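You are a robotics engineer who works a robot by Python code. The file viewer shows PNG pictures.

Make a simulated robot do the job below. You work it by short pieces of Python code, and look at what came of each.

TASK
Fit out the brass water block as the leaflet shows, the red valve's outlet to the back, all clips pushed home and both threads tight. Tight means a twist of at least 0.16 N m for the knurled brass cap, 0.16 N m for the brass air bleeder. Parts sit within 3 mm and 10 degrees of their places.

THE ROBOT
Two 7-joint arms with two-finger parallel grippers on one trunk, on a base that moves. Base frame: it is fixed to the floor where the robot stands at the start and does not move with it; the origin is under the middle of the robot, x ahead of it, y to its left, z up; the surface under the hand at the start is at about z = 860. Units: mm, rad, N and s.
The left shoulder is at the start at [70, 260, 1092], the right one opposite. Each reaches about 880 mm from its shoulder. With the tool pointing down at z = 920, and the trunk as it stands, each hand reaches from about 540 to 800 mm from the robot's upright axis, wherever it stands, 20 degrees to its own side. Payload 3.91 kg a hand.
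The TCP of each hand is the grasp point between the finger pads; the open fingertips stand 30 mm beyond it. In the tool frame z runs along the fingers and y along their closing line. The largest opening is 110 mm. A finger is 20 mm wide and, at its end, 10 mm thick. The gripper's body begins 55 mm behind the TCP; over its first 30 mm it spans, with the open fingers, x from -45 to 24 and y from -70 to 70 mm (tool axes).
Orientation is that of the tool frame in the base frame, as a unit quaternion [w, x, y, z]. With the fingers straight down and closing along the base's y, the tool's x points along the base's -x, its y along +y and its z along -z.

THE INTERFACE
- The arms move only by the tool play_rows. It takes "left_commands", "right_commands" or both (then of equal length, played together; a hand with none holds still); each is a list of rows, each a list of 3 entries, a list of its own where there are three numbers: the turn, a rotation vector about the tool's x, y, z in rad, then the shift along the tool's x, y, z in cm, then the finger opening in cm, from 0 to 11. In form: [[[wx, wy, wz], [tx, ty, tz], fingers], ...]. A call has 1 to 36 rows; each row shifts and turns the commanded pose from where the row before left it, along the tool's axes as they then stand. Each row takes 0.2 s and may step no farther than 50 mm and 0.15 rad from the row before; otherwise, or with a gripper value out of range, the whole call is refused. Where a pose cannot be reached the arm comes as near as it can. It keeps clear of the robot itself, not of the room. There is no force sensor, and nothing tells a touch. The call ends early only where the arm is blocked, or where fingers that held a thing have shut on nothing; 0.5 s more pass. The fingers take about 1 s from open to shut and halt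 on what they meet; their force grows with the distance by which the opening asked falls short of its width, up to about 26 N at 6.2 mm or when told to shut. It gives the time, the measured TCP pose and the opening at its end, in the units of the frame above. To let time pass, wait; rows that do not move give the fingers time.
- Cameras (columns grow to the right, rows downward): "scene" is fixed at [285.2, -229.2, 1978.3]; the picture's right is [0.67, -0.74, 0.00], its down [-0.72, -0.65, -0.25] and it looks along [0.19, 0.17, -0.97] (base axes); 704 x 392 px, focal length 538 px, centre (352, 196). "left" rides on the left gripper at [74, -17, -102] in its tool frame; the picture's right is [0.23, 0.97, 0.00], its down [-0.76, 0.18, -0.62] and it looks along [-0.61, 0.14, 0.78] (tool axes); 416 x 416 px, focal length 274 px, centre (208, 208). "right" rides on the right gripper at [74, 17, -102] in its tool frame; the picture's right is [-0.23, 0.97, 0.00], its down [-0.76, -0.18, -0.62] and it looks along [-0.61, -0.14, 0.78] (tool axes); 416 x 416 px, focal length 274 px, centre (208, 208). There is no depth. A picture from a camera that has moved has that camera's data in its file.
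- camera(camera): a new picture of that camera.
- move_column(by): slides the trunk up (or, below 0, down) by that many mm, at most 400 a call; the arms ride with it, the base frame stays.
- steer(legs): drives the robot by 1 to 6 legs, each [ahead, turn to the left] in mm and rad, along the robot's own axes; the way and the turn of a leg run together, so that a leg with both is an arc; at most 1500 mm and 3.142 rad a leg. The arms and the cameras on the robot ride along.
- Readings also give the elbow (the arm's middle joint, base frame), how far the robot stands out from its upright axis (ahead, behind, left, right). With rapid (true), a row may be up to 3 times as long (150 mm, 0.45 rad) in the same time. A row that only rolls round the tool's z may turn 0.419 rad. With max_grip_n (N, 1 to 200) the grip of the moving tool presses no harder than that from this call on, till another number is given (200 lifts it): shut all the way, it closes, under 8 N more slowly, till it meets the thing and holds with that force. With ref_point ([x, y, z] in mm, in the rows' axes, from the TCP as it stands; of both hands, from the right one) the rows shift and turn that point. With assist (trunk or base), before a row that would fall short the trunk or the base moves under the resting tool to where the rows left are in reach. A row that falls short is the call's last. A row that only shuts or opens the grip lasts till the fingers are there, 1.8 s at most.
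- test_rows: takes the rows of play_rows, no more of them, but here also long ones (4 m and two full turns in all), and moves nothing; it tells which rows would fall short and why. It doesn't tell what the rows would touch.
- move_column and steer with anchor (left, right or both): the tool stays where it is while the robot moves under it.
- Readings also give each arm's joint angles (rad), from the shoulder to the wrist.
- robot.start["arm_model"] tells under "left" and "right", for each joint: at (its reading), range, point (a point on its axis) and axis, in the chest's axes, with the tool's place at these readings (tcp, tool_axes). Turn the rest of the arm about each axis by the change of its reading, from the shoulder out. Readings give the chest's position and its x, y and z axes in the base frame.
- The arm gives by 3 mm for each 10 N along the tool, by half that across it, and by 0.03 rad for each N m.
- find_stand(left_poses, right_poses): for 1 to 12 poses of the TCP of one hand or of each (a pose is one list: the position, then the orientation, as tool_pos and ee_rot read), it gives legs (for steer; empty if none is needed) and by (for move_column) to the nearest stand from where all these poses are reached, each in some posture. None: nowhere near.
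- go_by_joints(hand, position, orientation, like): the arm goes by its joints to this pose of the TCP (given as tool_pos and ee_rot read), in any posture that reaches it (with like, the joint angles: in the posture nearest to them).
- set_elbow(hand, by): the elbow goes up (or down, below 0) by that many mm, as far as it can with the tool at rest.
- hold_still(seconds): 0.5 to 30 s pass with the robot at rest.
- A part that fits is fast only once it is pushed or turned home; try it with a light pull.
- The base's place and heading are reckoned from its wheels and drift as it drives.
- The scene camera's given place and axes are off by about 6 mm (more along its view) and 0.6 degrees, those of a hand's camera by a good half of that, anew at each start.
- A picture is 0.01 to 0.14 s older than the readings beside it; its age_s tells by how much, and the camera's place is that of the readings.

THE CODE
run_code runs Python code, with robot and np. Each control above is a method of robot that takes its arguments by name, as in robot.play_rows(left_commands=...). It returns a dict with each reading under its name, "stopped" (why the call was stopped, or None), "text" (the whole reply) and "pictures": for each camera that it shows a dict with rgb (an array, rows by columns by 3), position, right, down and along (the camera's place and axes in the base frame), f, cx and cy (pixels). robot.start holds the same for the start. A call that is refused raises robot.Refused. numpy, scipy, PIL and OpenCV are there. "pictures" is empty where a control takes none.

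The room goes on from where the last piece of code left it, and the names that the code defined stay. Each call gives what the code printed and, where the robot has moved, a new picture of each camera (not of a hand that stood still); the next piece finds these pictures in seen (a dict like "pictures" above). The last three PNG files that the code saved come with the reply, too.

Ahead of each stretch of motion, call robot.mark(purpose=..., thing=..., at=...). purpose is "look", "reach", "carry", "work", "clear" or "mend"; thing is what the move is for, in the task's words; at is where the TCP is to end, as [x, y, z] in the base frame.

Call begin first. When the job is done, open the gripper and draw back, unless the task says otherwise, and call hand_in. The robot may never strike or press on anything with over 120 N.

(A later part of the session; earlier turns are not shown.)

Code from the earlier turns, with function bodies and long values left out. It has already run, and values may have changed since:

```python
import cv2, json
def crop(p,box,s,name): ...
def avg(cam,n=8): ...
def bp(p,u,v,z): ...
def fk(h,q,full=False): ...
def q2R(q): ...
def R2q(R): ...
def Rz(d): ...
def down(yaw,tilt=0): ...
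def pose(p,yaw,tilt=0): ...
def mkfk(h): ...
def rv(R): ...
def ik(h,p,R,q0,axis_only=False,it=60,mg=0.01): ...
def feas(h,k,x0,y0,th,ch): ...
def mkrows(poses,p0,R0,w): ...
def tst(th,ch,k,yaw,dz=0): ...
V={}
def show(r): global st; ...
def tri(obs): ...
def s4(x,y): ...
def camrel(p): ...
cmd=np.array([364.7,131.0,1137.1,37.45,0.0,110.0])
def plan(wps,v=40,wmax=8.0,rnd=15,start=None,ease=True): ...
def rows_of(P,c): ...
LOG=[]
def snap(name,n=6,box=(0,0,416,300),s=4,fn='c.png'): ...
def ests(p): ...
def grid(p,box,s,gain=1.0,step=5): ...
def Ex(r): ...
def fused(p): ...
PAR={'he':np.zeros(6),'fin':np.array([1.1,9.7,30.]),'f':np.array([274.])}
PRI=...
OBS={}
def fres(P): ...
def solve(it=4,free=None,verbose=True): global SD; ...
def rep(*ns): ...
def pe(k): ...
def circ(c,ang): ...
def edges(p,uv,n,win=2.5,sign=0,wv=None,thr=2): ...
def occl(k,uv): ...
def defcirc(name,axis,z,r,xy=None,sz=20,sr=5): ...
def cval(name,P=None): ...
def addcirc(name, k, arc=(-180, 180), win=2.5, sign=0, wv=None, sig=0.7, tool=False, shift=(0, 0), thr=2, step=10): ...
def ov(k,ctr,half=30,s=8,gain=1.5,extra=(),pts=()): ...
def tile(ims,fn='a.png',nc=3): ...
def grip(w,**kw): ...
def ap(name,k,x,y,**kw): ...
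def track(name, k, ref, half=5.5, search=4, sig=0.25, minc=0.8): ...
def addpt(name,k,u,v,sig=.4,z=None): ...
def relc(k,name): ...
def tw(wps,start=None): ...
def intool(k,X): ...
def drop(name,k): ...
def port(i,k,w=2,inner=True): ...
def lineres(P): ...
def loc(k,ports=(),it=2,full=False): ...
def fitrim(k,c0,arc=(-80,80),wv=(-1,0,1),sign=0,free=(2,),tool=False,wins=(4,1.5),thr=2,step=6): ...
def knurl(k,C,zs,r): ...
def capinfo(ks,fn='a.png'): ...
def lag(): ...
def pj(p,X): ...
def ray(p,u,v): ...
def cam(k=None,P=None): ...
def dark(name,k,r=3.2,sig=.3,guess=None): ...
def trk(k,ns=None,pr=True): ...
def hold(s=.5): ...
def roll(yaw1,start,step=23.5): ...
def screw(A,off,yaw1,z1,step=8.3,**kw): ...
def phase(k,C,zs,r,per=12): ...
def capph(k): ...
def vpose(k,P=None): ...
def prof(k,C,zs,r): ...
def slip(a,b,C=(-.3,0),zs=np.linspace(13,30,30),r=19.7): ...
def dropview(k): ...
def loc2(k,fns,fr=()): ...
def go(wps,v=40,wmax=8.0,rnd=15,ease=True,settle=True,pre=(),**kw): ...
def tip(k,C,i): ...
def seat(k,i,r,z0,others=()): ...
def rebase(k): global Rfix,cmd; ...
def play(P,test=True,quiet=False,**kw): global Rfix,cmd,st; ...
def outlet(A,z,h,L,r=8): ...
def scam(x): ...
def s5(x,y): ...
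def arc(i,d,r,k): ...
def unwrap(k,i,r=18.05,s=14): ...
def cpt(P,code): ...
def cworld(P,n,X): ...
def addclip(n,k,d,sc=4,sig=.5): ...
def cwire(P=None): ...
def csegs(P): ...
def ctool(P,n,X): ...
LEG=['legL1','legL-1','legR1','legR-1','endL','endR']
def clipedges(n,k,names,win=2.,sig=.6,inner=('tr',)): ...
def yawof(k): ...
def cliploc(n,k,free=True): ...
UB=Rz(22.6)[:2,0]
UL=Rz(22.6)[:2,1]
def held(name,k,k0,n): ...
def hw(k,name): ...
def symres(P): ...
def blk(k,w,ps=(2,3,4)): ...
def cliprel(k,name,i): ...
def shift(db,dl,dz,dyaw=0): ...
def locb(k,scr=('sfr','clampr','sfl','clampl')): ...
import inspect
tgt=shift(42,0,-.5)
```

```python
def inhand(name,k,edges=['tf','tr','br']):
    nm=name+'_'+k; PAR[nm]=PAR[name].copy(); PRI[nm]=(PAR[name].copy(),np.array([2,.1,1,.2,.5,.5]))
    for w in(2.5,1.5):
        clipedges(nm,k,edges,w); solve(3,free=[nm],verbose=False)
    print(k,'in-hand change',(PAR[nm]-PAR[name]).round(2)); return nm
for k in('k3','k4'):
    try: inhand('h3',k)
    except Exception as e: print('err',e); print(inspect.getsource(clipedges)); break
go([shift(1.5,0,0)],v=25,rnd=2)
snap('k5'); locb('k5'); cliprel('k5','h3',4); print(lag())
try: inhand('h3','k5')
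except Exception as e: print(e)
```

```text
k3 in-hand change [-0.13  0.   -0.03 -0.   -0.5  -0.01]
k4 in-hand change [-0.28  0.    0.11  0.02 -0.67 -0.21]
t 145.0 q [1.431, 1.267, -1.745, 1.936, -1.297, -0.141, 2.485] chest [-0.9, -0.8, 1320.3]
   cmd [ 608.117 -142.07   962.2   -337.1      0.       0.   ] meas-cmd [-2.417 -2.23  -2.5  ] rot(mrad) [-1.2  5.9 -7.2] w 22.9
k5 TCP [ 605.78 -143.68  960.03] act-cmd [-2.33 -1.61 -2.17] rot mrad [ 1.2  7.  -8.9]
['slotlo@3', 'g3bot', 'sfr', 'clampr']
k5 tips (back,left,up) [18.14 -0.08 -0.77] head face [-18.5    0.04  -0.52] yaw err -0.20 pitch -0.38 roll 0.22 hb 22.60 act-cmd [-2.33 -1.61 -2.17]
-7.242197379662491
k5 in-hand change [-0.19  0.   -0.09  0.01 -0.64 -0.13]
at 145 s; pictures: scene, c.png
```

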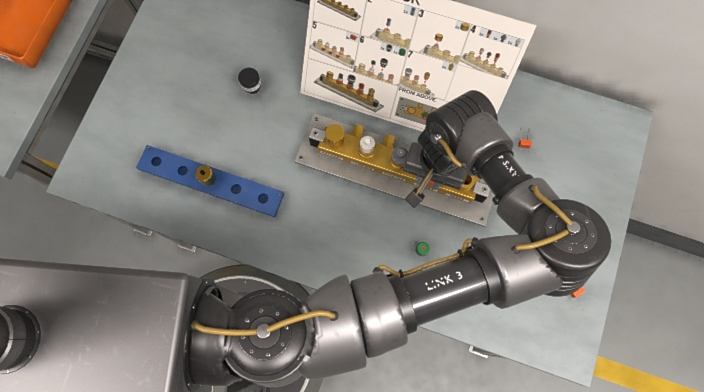

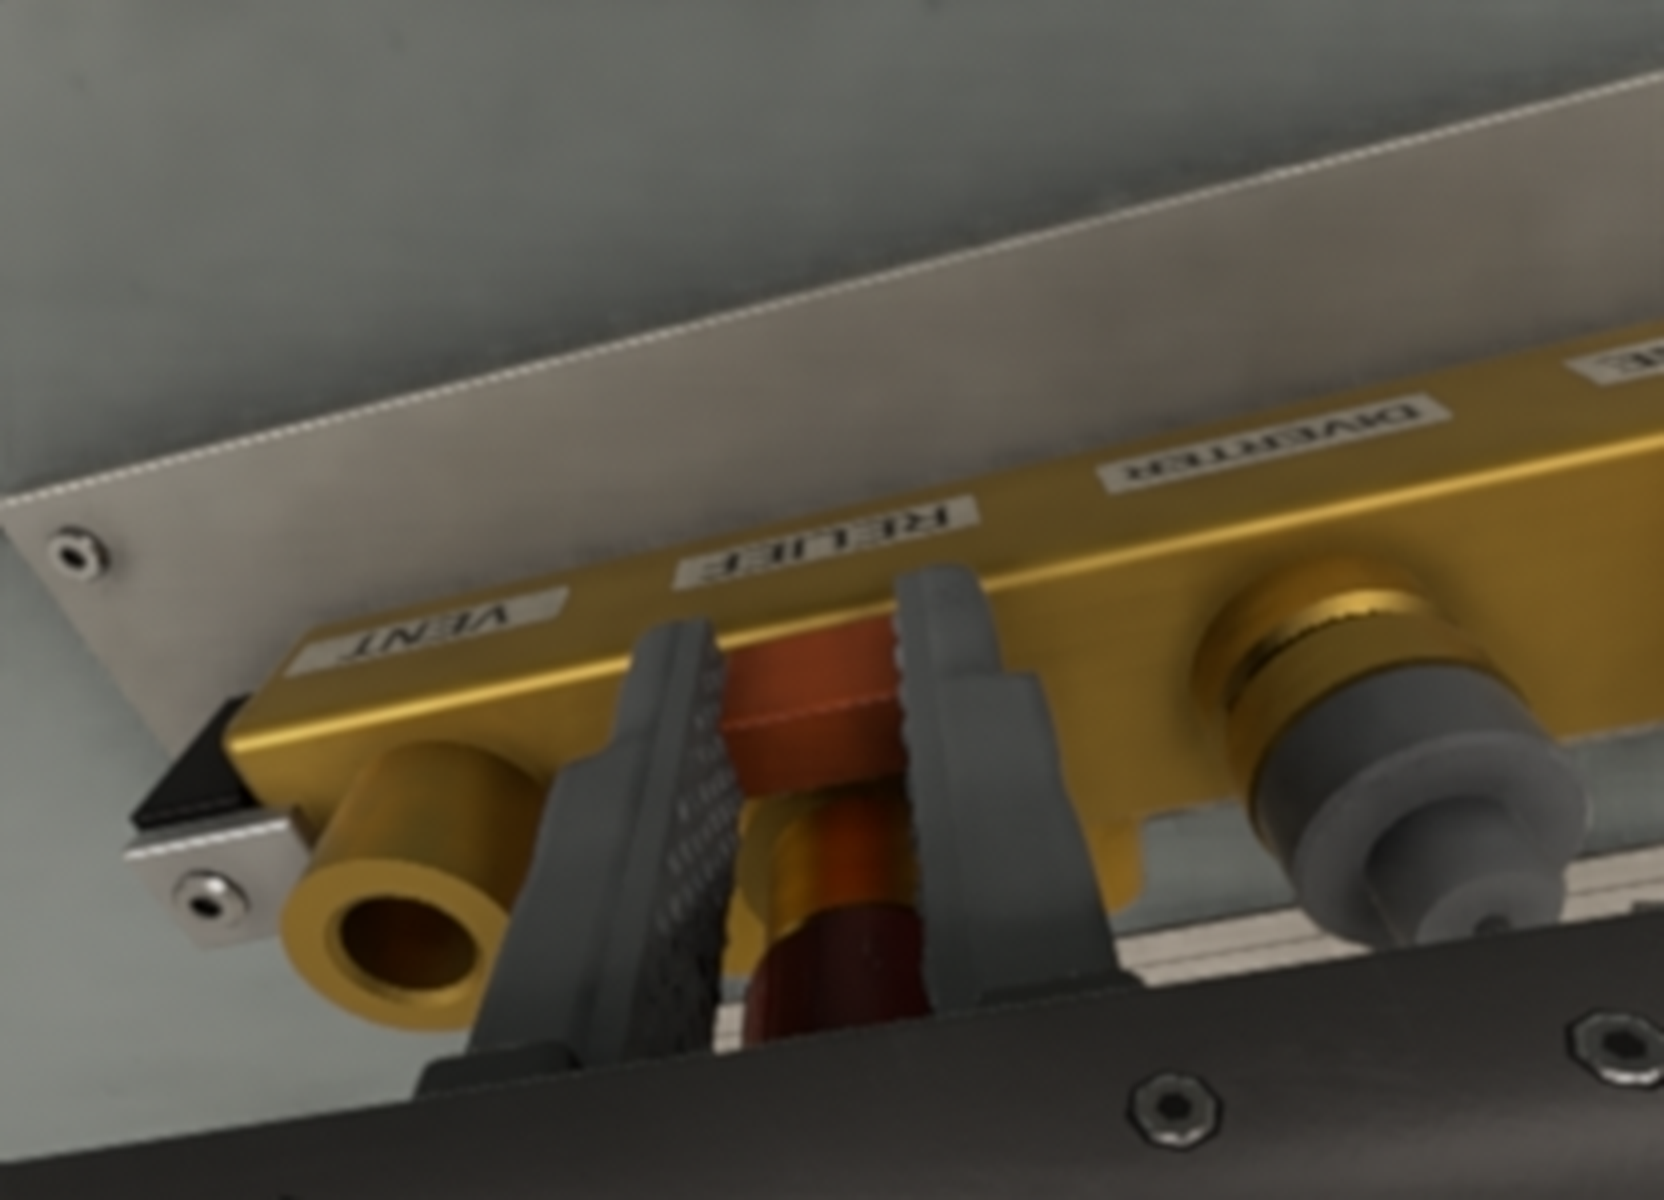

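```python
go([shift(-4.8,0,0)],v=25,rnd=2)
snap('k6',fn=None); locb('k6'); cliprel('k6','h3',4); inhand('h3','k6')
print(PAR['clip2'],PAR['clip1'])
print([ (np.round(c,1).tolist()) for c,_ in LOG[-14:]])
```

```text
t 145.6 q [1.429, 1.271, -1.744, 1.948, -1.297, -0.15, 2.492] chest [1.3, -1.5, 1318.6]
   cmd [ 603.686 -143.914  962.2   -337.1      0.       0.   ] meas-cmd [ 1.814 -0.486 -2.6  ] rot(mrad) [ 2.   0.4 -7.2] w 22.9
k6 TCP [ 605.6  -143.72  960.02] act-cmd [ 1.91  0.2  -2.18] rot mrad [ 2.5  1.6 -8.8]
['slotlo@3', 'g3bot', 'sfr', 'clampr']
k6 tips (back,left,up) [18.13 -0.07 -0.53] head face [-18.51   0.05  -0.49] yaw err -0.19 pitch -0.07 roll 0.17 hb 22.60 act-cmd [ 1.91  0.2  -2.18]
k6 in-hand change [-0.22  0.    0.13  0.02 -0.74 -0.21]
[ 649.251 -513.851   75.166] [ 831.787 -239.856   33.692]
[[630.2, -131.0, 1033.4, -99.8, 0.0, 0.0], [630.1, -132.1, 1022.4, -99.8, 0.0, 0.0], [630.2, -132.1, 994.0, -99.8, 0.0, 0.0], [630.2, -132.1, 1000.5, -99.8, 0.0, 46.0], [590.0, -420.0, 985.0, -128.0, 0.0, 46.0], [566.8, -480.2, 938.0, -155.2, 0.0, 44.0], [567.5, -480.2, 896.8, -155.8, 0.0, 36.0], [567.5, -480.2, 896.8, -155.8, 0.0, 0.0], [564.5, -160.9, 995.0, -337.2, 0.0, 0.0], [567.5, -158.9, 962.1, -337.1, 0.0, 0.0], [582.3, -152.8, 961.6, -337.1, 0.0, 0.0], [606.7, -142.6, 962.2, -337.1, 0.0, 0.0], [608.1, -142.1, 962.2, -337.1, 0.0, 0.0], [603.7, -143.9, 962.2, -337.1, 0.0, 0.0]]
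at 146 s; pictures: scene
```

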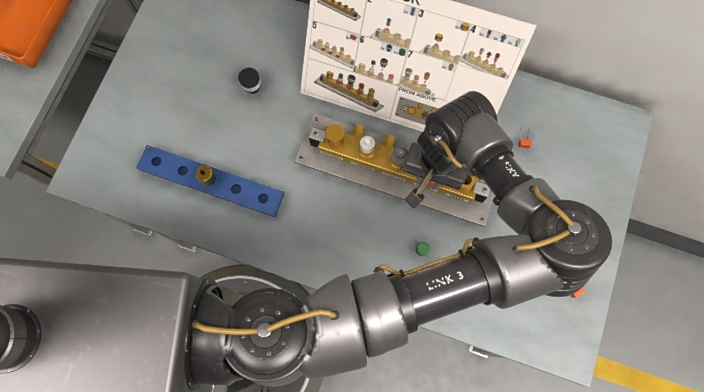

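```python
def clipgrasp(n):
    x,y,h=PAR[f'clip{n}']; u=np.array([np.cos(np.radians(h)),np.sin(np.radians(h))]); return np.array([x,y])-3*u,h-360
G,yw=clipgrasp(2)
w1=shift(-28,0,14)
print(tw([(*w1,0,42),(600,-270,985,-320,0,44),(*G,968,yw,0,44),(*G,938,yw,0,44)]))
robot.mark(purpose="clear",thing="first orange clip",at=[float(x) for x in w1[:3]])
c=cmd.copy(); c[:2]+=.7*UB; c[5]=38
play([c],test=False,quiet=True)
print(st['right_width'])
if st['right_width']<33: grip(38)
robot.mark(purpose="reach",thing="second orange clip",at=[float(G[0]),float(G[1]),895.])
go([(*w1,0,42),(600,-270,985,-320,0,44),(*G,968,yw,0,44),(*G,938,yw,0,44)],v=45,wmax=7.8,rnd=10)
snap('c5'); cliploc(2,'c5')
```

```text
every row is in reach
   cmd [ 604.332 -143.645  962.2   -337.1      0.      38.   ] meas-cmd [ 0.868  0.145 -0.9  ] rot(mrad) [ 2.4 -1.6 -7.2] w 38.1
38.1
t 149.0 q [1.204, 1.669, -1.834, 1.124, -1.004, 0.295, 0.457] chest [0.0, -0.7, 1315.6]
   cmd [ 648.483 -516.751  938.    -284.834    0.      44.   ] meas-cmd [-1.483 -0.949 -1.8  ] rot(mrad) [ 5.6 -0.7 -7.7] w 43.1
clip in tool [-5.247 -2.021 75.064] yaw hand 74.73271173454789 clip [ 649.185 -513.647   75.072] act-cmd [-2.578 -1.787 -1.93 ] ztab [861.026]
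at 149 s; pictures: scene, right, c.png, a.png
```

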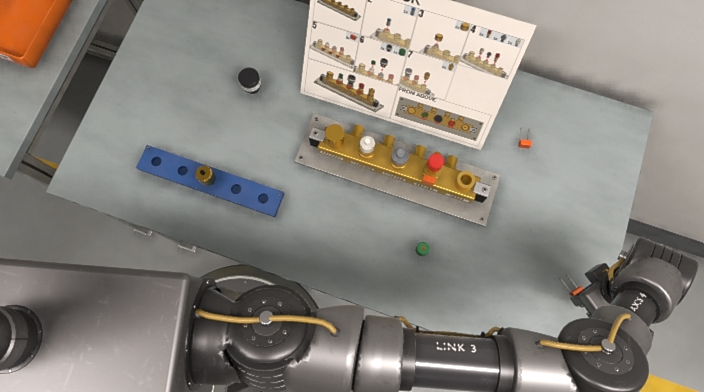

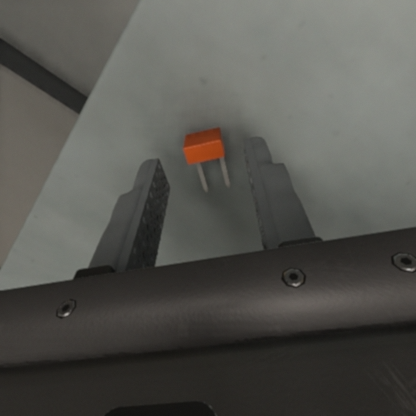

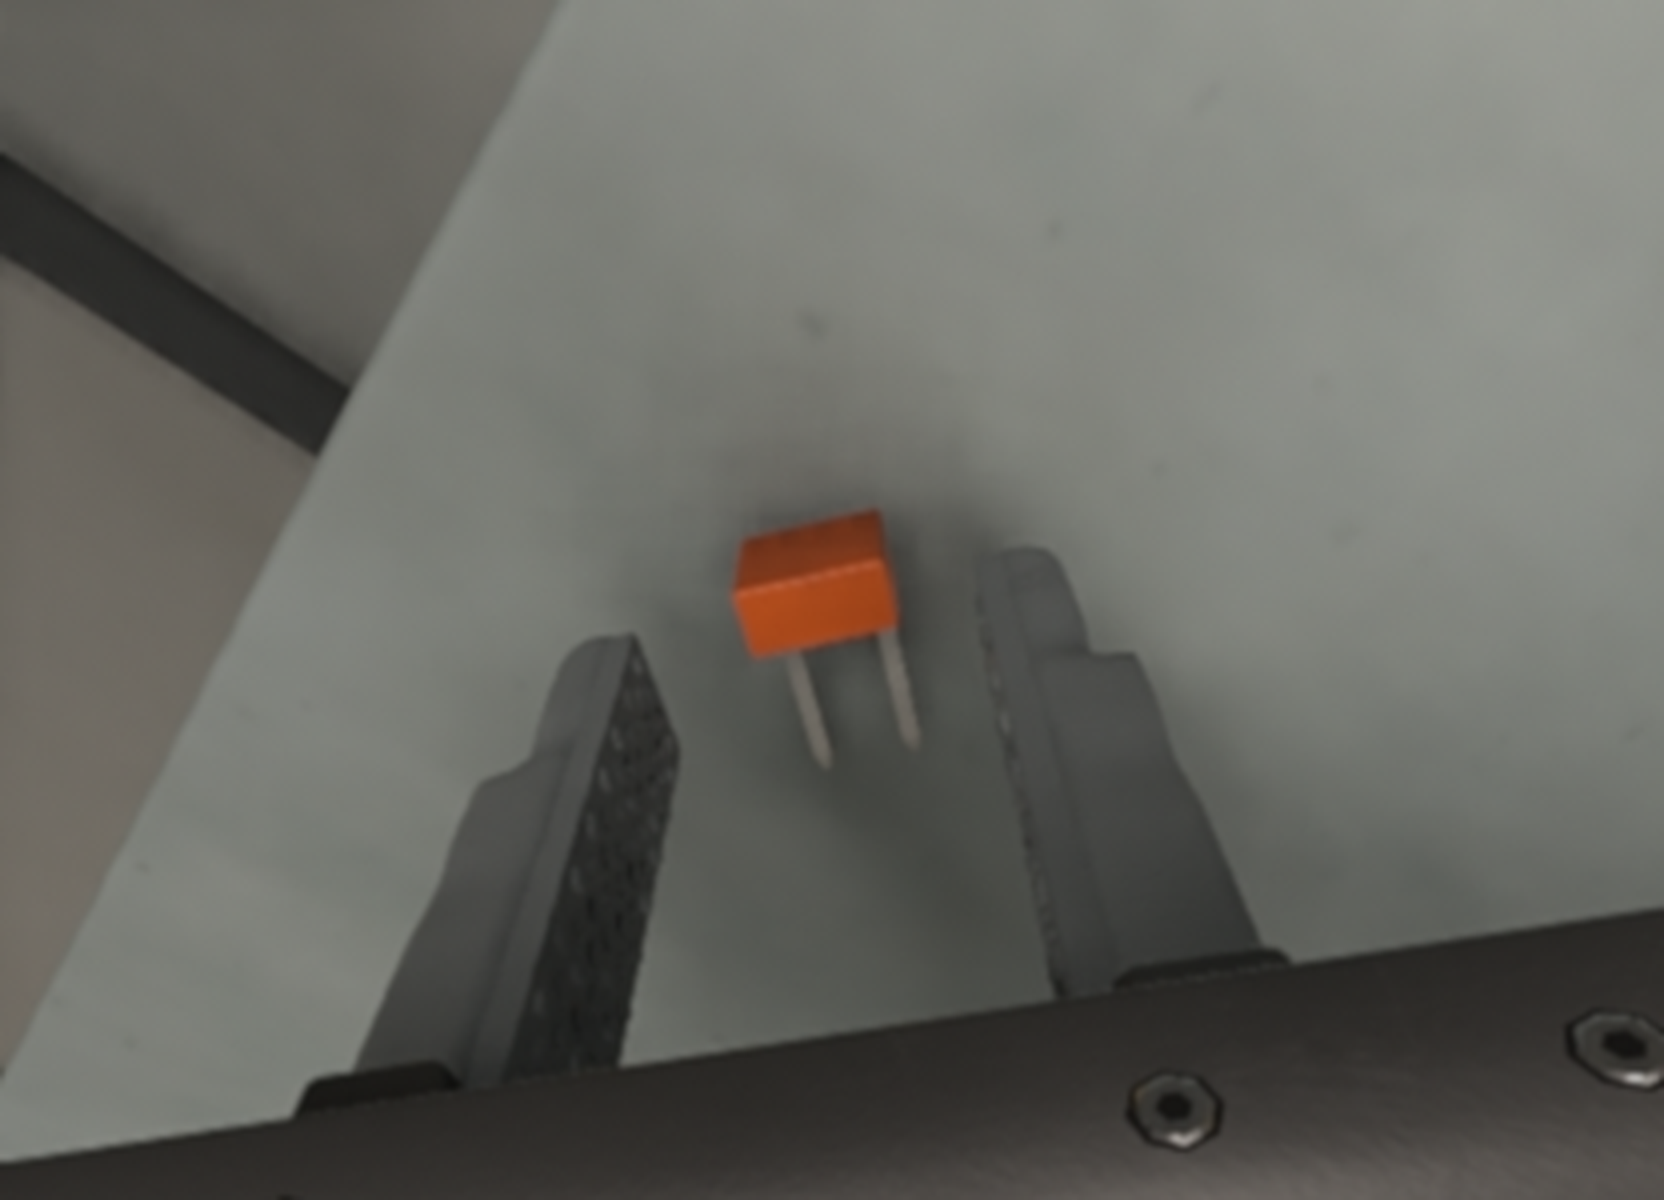

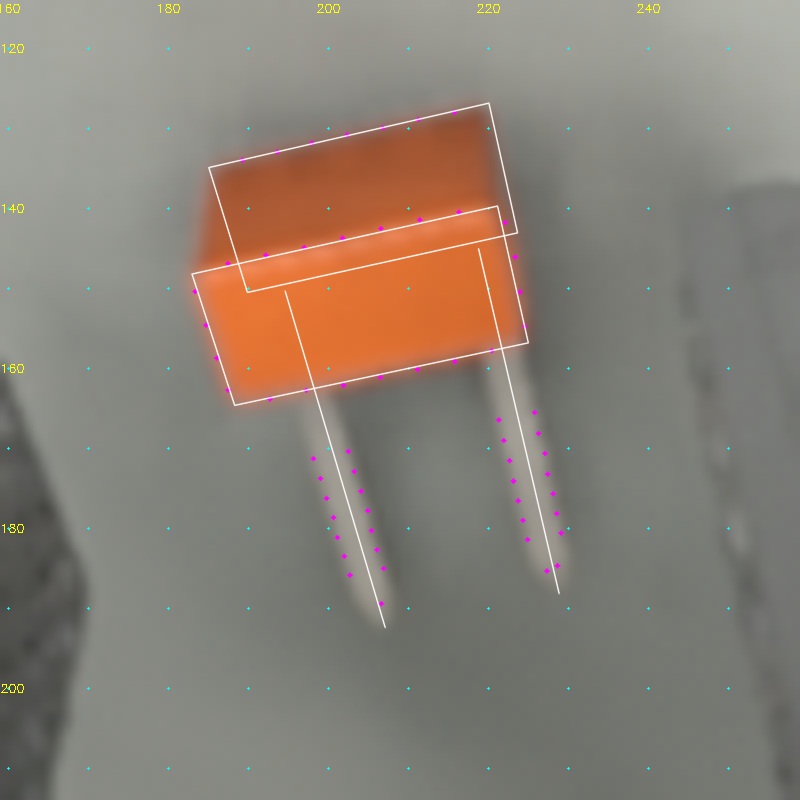

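```python
S1=avg('scene')
G,yw=clipgrasp(2); d=vpose('c5')[0]-cmd[:3]
dy=PAR['clip2'][2]-yawof('c5')
print(G,d,dy)
go([(G[0]-d[0],G[1]-d[1],920,cmd[3]+dy,0,40),(None,None,894.8-d[2],None,0,36)],v=30,rnd=4)
snap('c6',fn=None); cliploc(2,'c6')
```

```text
[ 648.412 -516.545] [-2.578 -1.787 -1.93 ] 0.3397619801365295
t 150.1 q [1.122, 1.59, -1.953, 1.077, -0.806, 0.372, 0.552] chest [-0.1, -0.6, 1315.6]
   cmd [ 650.99  -514.758  896.73  -284.494    0.      36.   ] meas-cmd [-2.29  -1.242 -2.53 ] rot(mrad) [ 7.2  0.5 -8. ] w 35.8
clip in tool [-1.924  0.653 33.673] yaw hand 75.0033149931734 clip [ 649.075 -513.515   75.087] act-cmd [-1.766 -0.986 -1.71 ] ztab [861.36]
at 150 s; pictures: scene, right, a.png
```

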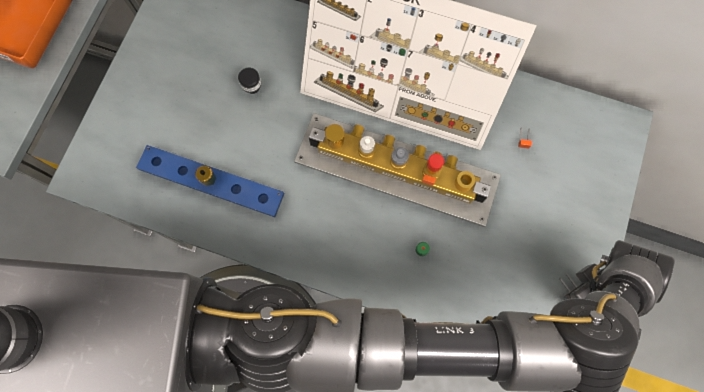

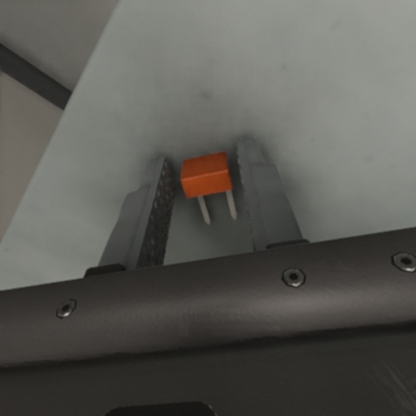

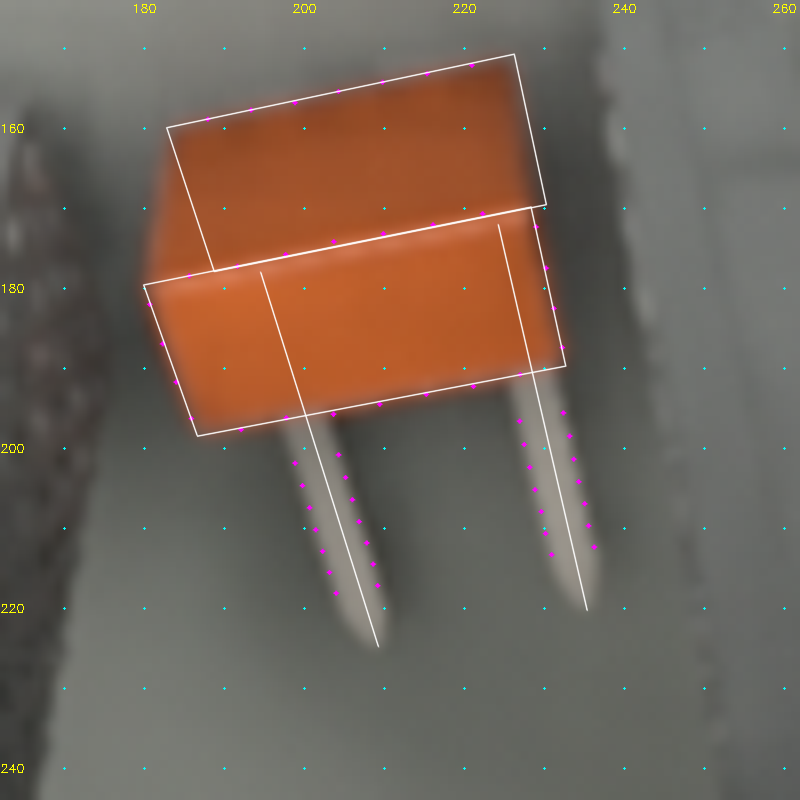

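```python
grip(0,max_grip_n=26)
snap('k7',fn=None); held('h2','k7','c6',2)
assert 21<st['right_width']<25
T=PAR['P3']-70*UB
robot.mark(purpose="carry",thing="second orange clip",at=[float(T[0]),float(T[1]),962.])
go([(None,None,935),(590,-330,988,-318),(*(PAR['P3']-80*UB-45*UL),990,-337.1),(*T,978),(*T,962.5)],v=45,wmax=7.8,rnd=10)
snap('k8'); locb('k8'); inhand('h2','k8',['tf','tr','br']+LEG); cliprel('k8','h2',3); cliprel('k8','h2_k8',3)
```

```text
cmd [ 650.99  -514.758  896.73  -284.494    0.       0.   ] meas-cmd [-3.09   0.258 -2.63 ] rot(mrad) [ 7.2  0.5 -8. ] w 23.0
h2 [-1.92  0.   33.67  0.    0.32  0.  ] -> [-1.52  0.01 33.73  0.    0.12 -0.07]
t 154.2 q [1.517, 1.162, -1.876, 2.178, -1.278, -0.216, 2.815] chest [-0.1, -0.3, 1315.9]
   cmd [ 539.359  -95.564  962.5   -337.1      0.       0.   ] meas-cmd [ 1.641 -1.136 -1.8  ] rot(mrad) [ 9.8  2.  -2.9] w 23.0
k8 TCP [540.88 -97.52 960.98] act-cmd [ 1.52 -1.96 -1.52] rot mrad [ 8.3  3.1 -2. ]
['slotlo@2', 'slotlo@3', 'g3bot', 'w2bot']
k8 in-hand change [-0.11 -0.02  0.22 -0.   -0.46  0.11]
k8 tips (back,left,up) [-25.43  -1.9    0.72] head face [-61.94  -2.06   0.79] yaw err 0.25 pitch -0.10 roll 0.50 hb 22.60 act-cmd [ 1.52 -1.96 -1.52]
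k8 tips (back,left,up) [-25.33  -2.     0.84] head face [-61.84  -2.09   0.61] yaw err 0.14 pitch 0.36 roll 0.51 hb 22.60 act-cmd [ 1.52 -1.96 -1.52]
at 154 s; pictures: scene, right, c.png
```

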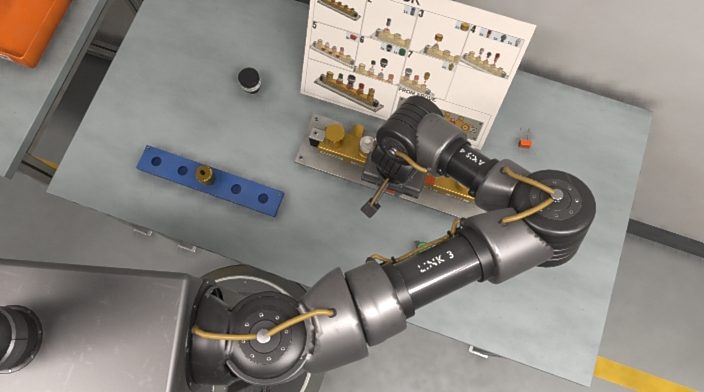

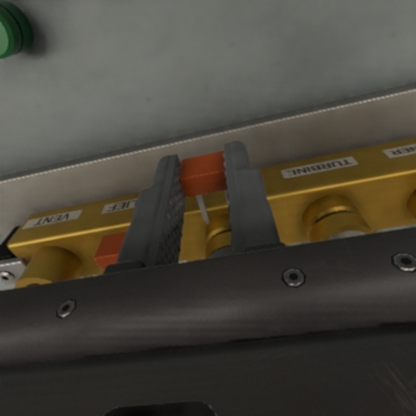

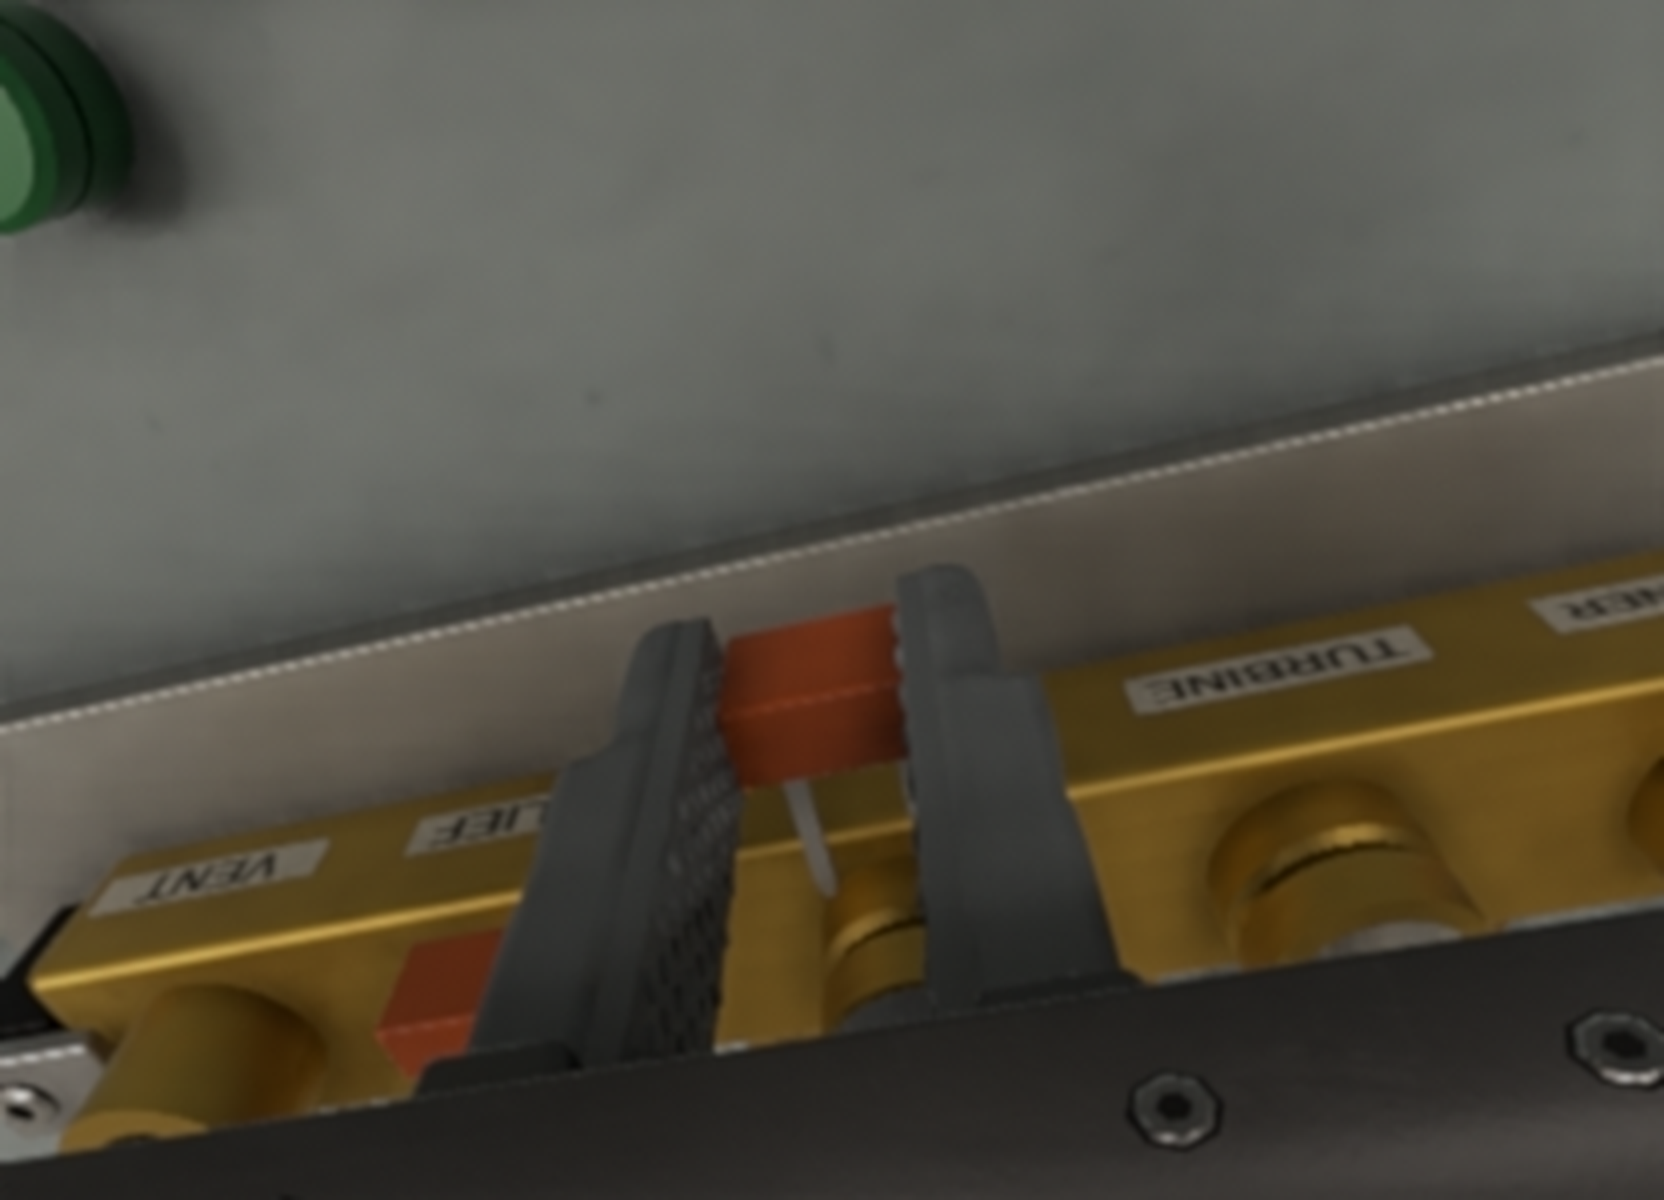

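```python
from scipy.ndimage import map_coordinates
def ortho(k,b,l0=-300,l1=20,z0=868,z1=915,s=5):
    L,Z=np.meshgrid(np.arange(l1,l0,-1/s),np.arange(z1,z0,-1/s)); XY=PAR['P1']+b*UB+L[...,None]*UL
    uv=pj(cam(k),np.c_[XY.reshape(-1,2),Z.ravel()]).reshape(*L.shape,2)
    return cv2.remap(np.clip(V[k]['rgb'].astype(np.float32)*1.6,0,255),(uv[...,0]-.5).astype(np.float32),(uv[...,1]-.5).astype(np.float32),cv2.INTER_CUBIC).clip(0,255).astype(np.uint8)
from PIL import Image
im=np.vstack([ortho(k,-25) for k in('k2','k3','k4','k8')]); im[:,::100]=(0,255,255)
Image.fromarray(im).save('b.png')
tile([ov('k8',np.r_[PAR['P2']-15*UB,928],45,8,1.6),ov('k8',np.r_[PAR['P3']-22*UB,928],45,8,1.6)])
```

```text
at 154 s; pictures: b.png, a.png
```

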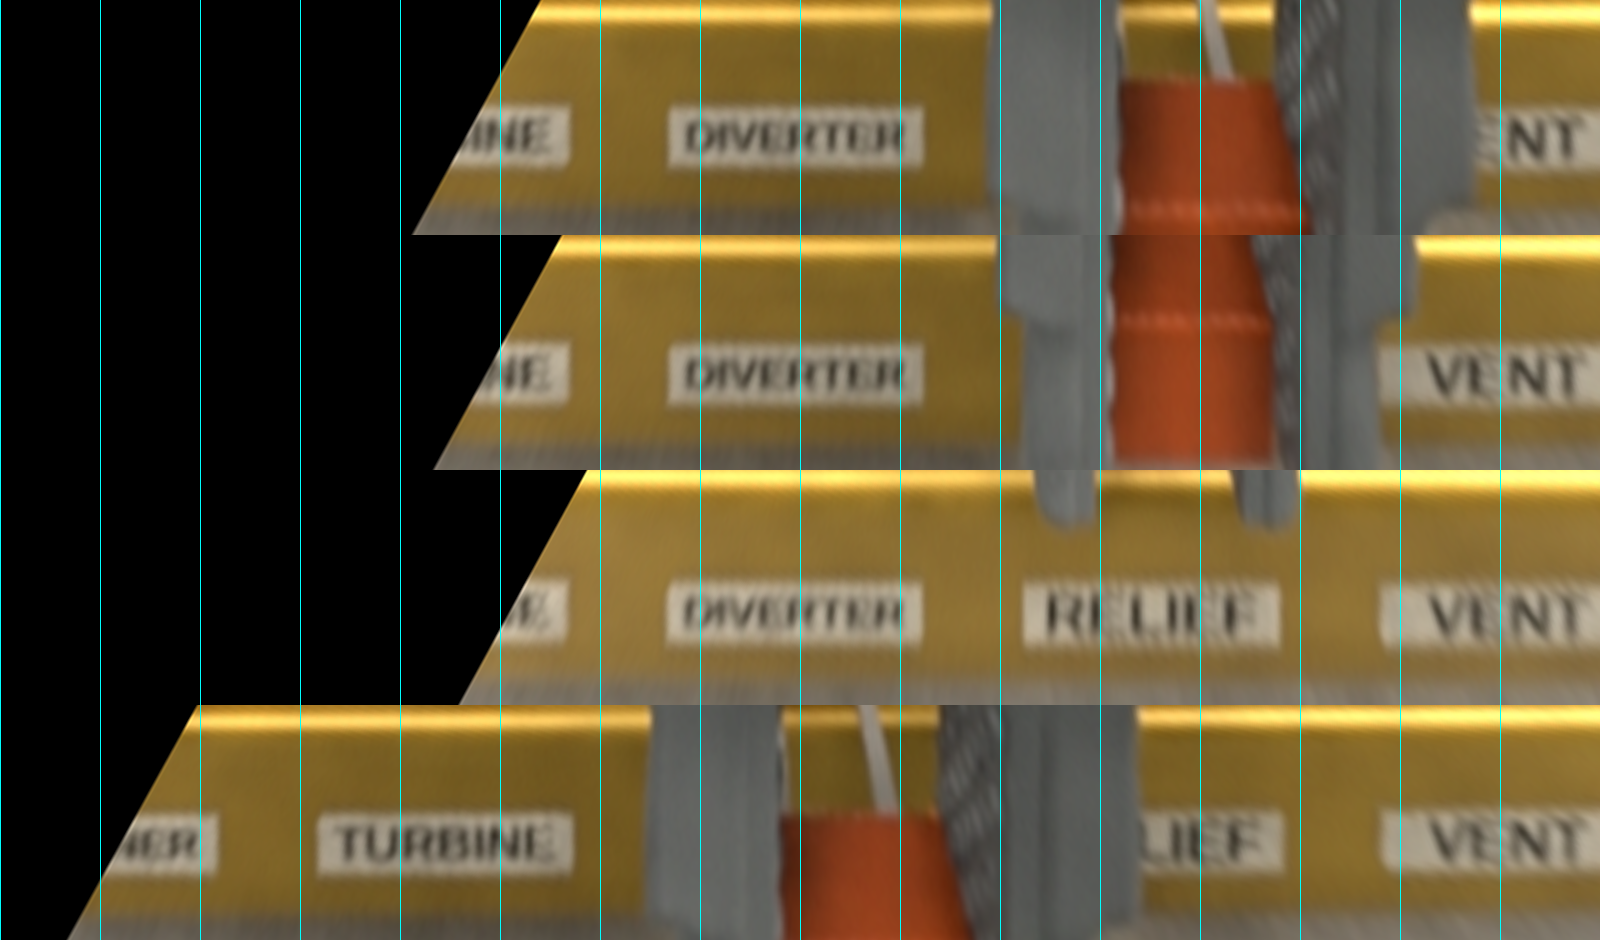

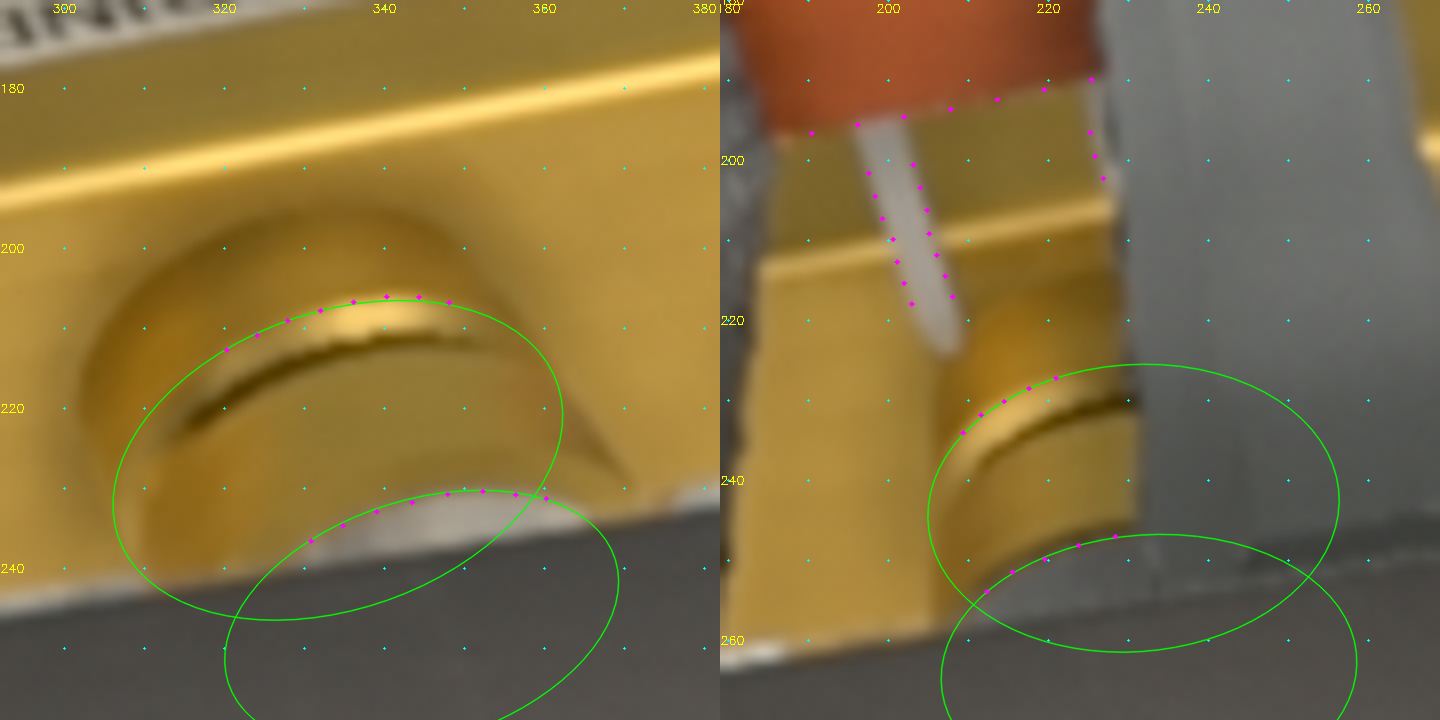

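```python
def labels(k,verbose=False):
    s=5; b=-24.; o=ortho(k,b,-320,40,874,902,s).astype(float); B=o[...,2]; R=o[...,0]; got=[]
    for i in range(1,6):
        for sg in(1,-1):
            l=-70*(i-1)+25*sg; c=int((40-l)*s); r0=int((902-887.5)*s)
            ins=o[r0-15:r0+15,c+sg*10-2:c+sg*10+3].mean((0,1)); out=o[r0-15:r0+15,c-sg*18-4:c-sg*18+5].mean((0,1))
            if not(out[0]>80 and out[2]<.5*out[0] and out[1]>.65*out[0] and ins[2]>.65*ins[0] and ins[0]>ins[2]*1.08 and ins[0]>120): continue
            p=B[r0-15:r0+15,c-14:c+15].mean(0)[::sg]; h=(p[:4].mean()+p.max())/2; j=np.argmax(p>h); x=j-1+(h-p[j-1])/(p[j]-p[j-1]); x=c+sg*(x-14)
            cc=int(x+sg*9); q=B[:,cc-3:cc+4].mean(1); h=(q[r0-15:r0+15].mean()+out[2])/2; idx=np.where(q[r0-48:r0+48]>h)[0]+r0-48
            z=902-(idx[0]+idx[-1])/2/s; X=np.r_[PAR['P1']+b*UB+(40-x/s)*UL,z]; u,v=pj(cam(k),X); nm=f'lab{i}{"L" if sg>0 else "R"}'
            if nm not in PAR: PAR[nm]=np.r_[PAR['P1']+b*UB+l*UL,886.5]; PRI[nm]=(PAR[nm].copy(),np.array([1.,1.,2.]))
            addpt(nm,k,u,v,sig=.3); got.append((nm,round(40-x/s-l,2),round(z,1)))
    if verbose: print(k,got)
for k in('k2','k3','k4','k8'): labels(k,True)
LB=lambda:[n for n in PAR if n.startswith('lab')]
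solve(4,free=LB()+['k8'],verbose=False)
for n in LB(): print(n,round((PAR[n][:2]-PAR['P1'])@UB,2),round((PAR[n][:2]-PAR['P1'])@UL,2),PAR[n][2].round(2))
cliprel('k8','h2_k8',3)
```

```text
k2 [('lab3R', np.float64(0.63), np.float64(886.1)), ('lab5R', np.float64(-1.96), np.float64(885.6))]
k3 [('lab3L', np.float64(1.88), np.float64(885.4)), ('lab3R', np.float64(0.61), np.float64(885.5))]
k4 [('lab3L', np.float64(2.12), np.float64(884.2)), ('lab3R', np.float64(0.93), np.float64(884.3)), ('lab4L', np.float64(0.58), np.float64(884.2)), ('lab4R', np.float64(-1.42), np.float64(884.1))]
k8 [('lab2L', np.float64(1.94), np.float64(885.7)), ('lab2R', np.float64(0.65), np.float64(885.9)), ('lab4R', np.float64(-1.91), np.float64(886.2))]
lab3R -25.18 -164.63 887.57
lab5R -24.85 -306.01 886.95
lab3L -25.11 -114.07 887.14
lab4L -24.57 -184.49 885.61
lab4R -25.43 -235.48 887.88
lab2L -24.72 -43.74 886.94
lab2R -24.22 -94.44 886.3
k8 tips (back,left,up) [-25.18  -1.97   0.61] head face [-61.69  -2.03   0.38] yaw err 0.09 pitch 0.35 roll 0.52 hb 22.60 act-cmd [ 1.64 -1.84 -1.75]
at 154 s; pictures: none, as the robot has not moved
```

```python
for q in [q for q in OBS if isinstance(q,tuple) and str(q[0]).startswith('lab')]: del OBS[q]
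for n in LB(): del PAR[n]; del PRI[n]
PAR['lab']=np.array([-25.,887.,25.4,0.]); PRI['lab']=(PAR['lab'].copy(),np.array([3.,4.,1.,.3]))
def labX(P,i,sg): b,z,hw_,o=P['lab']; return np.r_[P['P1']+b*UB+(-70*(i-1)+sg*hw_+o)*UL,z]
def labels(k,verbose=False):
    s=5; b,zc,hw_,o_=PAR['lab']; o=ortho(k,b,-320,40,zc-14,zc+14,s).astype(float); B=o[...,2]; got=[]
    for i in range(1,6):
        for sg in(1,-1):
            l=-70*(i-1)+hw_*sg+o_; c=int((40-l)*s); r0=14*s
            ins=o[r0-15:r0+15,c+sg*9-2:c+sg*9+3].mean((0,1)); out=o[r0-15:r0+15,c-sg*18-4:c-sg*18+5].mean((0,1))
            if not(out[0]>80 and out[2]<.5*out[0] and out[1]>.65*out[0] and ins[2]>.6*ins[0] and ins[0]>ins[2]*1.08 and ins[0]>110): continue
            p=B[r0-15:r0+15,c-14:c+15].mean(0)[::sg]; h=(p[:4].mean()+p.max())/2; j=np.argmax(p>h); x=j-1+(h-p[j-1])/(p[j]-p[j-1]); x=c+sg*(x-14)
            cc=int(x+sg*9); q=B[:,cc-3:cc+4].mean(1); h=(q[r0-15:r0+15].mean()+out[2])/2; idx=np.where(q[r0-48:r0+48]>h)[0]+r0-48
            z=zc+14-(idx[0]+idx[-1])/2/s; X=np.r_[PAR['P1']+b*UB+(40-x/s)*UL,z]; uv=pj(cam(k),X); nm=f'lab{i}{"L" if sg>0 else "R"}'
            OBS[(nm,k)]=(['he','f',k,'lab','P1'],(lambda i,sg,uv:lambda P:(pj(cam(k,P),labX(P,i,sg))-uv)/.25)(i,sg,uv)); got.append('%s %.2f %.2f'%(nm,40-x/s-l,z-zc))
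    if verbose: print(k,got)
for it in range(2):
    for k in('k2','k3','k4','k8'): labels(k,it==1)
    solve(4,free=['lab','k8'],verbose=False)
print(PAR['lab']); cliprel('k8','h2_k8',3)
def locc(k):
    locb(k); labels(k); solve(3,free=[k],verbose=False); labels(k,True); solve(3,free=[k],verbose=False)
```

```text
k2 ['lab2R 0.04 0.30', 'lab3L 0.11 0.20', 'lab3R 0.09 0.10']
k3 ['lab2R -0.05 0.20', 'lab3L -0.10 -0.10', 'lab3R -0.01 0.00']
k4 ['lab2R -0.09 0.50', 'lab3L -0.05 0.10', 'lab3R 0.06 0.00', 'lab4L -0.02 -0.30', 'lab4R -0.12 -0.30', 'lab5L -0.07 -0.50']
k8 ['lab1R 0.07 -0.10', 'lab2L 0.11 -0.20', 'lab2R 0.01 0.00', 'lab4R -0.24 -0.10', 'lab5L 0.07 0.30']
[-26.368 889.677  25.179   0.192]
k8 tips (back,left,up) [-25.1   -1.91   0.53] head face [-61.6   -1.95   0.3 ] yaw err 0.06 pitch 0.37 roll 0.53 hb 22.60 act-cmd [ 1.68 -1.74 -1.84]
at 154 s; pictures: none, as the robot has not moved
```

```python
tgt=shift(45,1.8,-1)
robot.mark(purpose="work",thing="second orange clip, pushed into port 3",at=[float(x) for x in tgt[:3]])
go([shift(4,1.8,-1),shift(19,1.8,-1)],v=22,rnd=1.5)
snap('k9'); locc('k9'); inhand('h2','k9'); cliprel('k9','h2_k9',3)
```

```text
t 155.3 q [1.517, 1.136, -1.864, 2.108, -1.278, -0.192, 2.777] chest [0.2, -0.5, 1315.9]
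   cmd [ 556.209  -86.601  961.5   -337.1      0.       0.   ] meas-cmd [ 1.991 -0.499 -1.7  ] rot(mrad) [ 7.8  1.6 -2.9] w 23.0
k9 TCP [557.85 -87.41 960.38] act-cmd [ 1.64 -0.81 -1.12] rot mrad [ 7.4  1.9 -2.6]
['slotlo@2', 'g3bot', 'w2bot']
k9 ['lab1R -0.06 0.00', 'lab2L -0.06 -0.20', 'lab2R -0.00 -0.10', 'lab4R -0.13 -0.10', 'lab5L 0.10 0.00']
k9 in-hand change [ 0.09  0.   -0.09 -0.   -0.32  0.03]
k9 tips (back,left,up) [-5.91  1.06  0.34] head face [-42.42   0.97   0.17] yaw err 0.15 pitch 0.27 roll 0.52 hb 22.60 act-cmd [ 1.58 -0.59 -1.27]
at 155 s; pictures: scene, right, c.png
```

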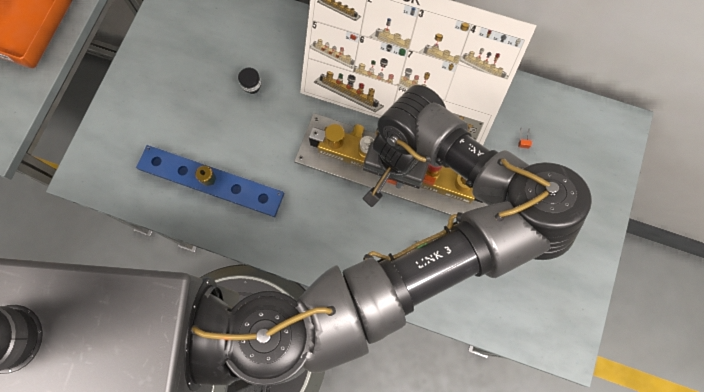

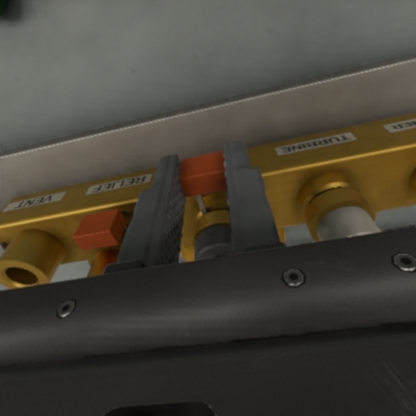

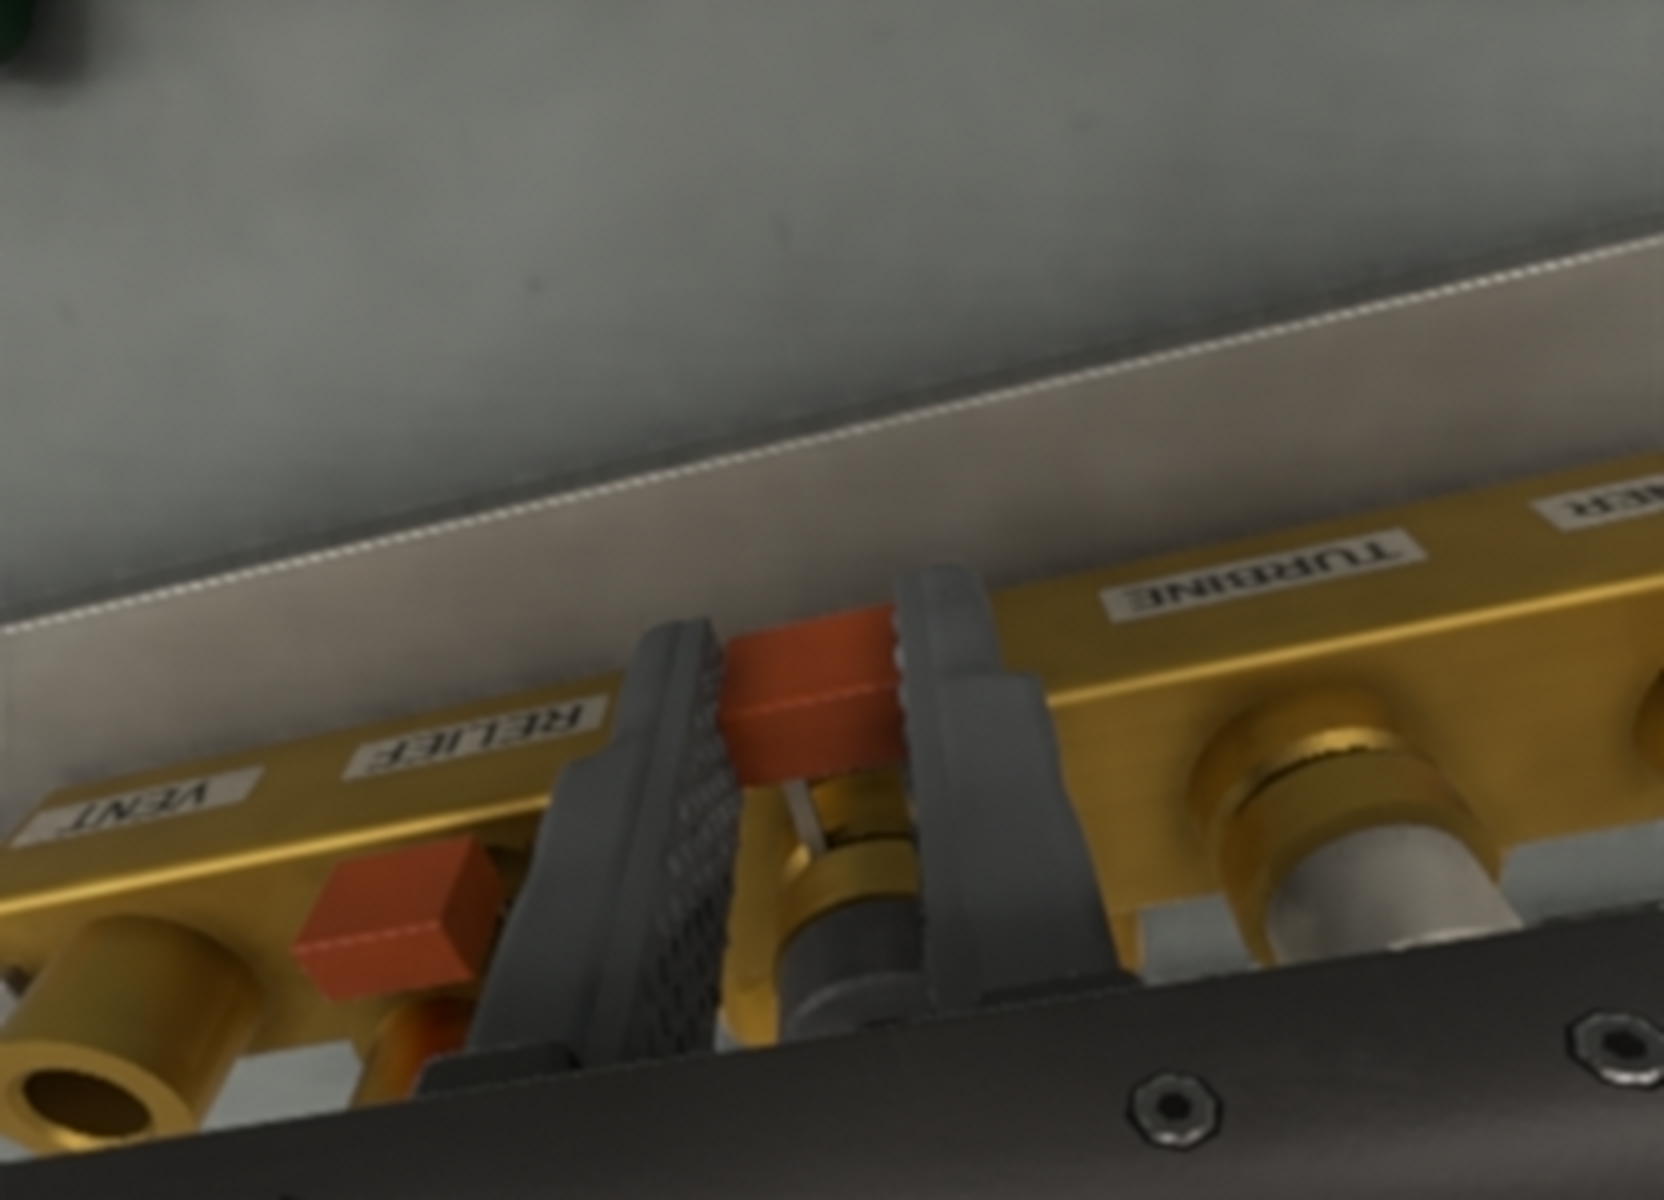

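```python
go([shift(3,-.8,-.5),shift(27.2,-.8,-.5)],v=22,rnd=1.5)
snap('k10'); locc('k10'); inhand('h2','k10'); cliprel('k10','h2_k10',3)
```

```text
t 156.4 q [1.517, 1.105, -1.848, 2.004, -1.278, -0.148, 2.707] chest [-1.3, -0.4, 1315.6]
   cmd [ 581.627  -76.886  961.    -337.1      0.       0.   ] meas-cmd [-1.227 -2.514  0.4  ] rot(mrad) [ 6.3  9.4 -1. ] w 23.0
k10 TCP [580.21 -79.18 960.8 ] act-cmd [-1.42 -2.3  -0.2 ] rot mrad [ 5.8  8.5 -1. ]
['slotlo@2', 'slotlo@3', 'slotlo@4', 'w2bot']
k10 ['lab1R -0.01 -0.20', 'lab2L 0.07 -0.20', 'lab2R -0.07 -0.20', 'lab3L -0.11 -0.30', 'lab3R -0.11 -0.10', 'lab4L -0.10 -0.10', 'lab4R -0.03 -0.10', 'lab5L 0.26 0.30']
k10 in-hand change [-0.15  0.   -0.1   0.   -0.73 -0.04]
k10 tips (back,left,up) [17.98  0.29  0.76] head face [-18.52   0.12   0.55] yaw err 0.27 pitch 0.33 roll 0.55 hb 22.60 act-cmd [-1.47 -1.95 -0.39]
at 156 s; pictures: scene, right, c.png
```

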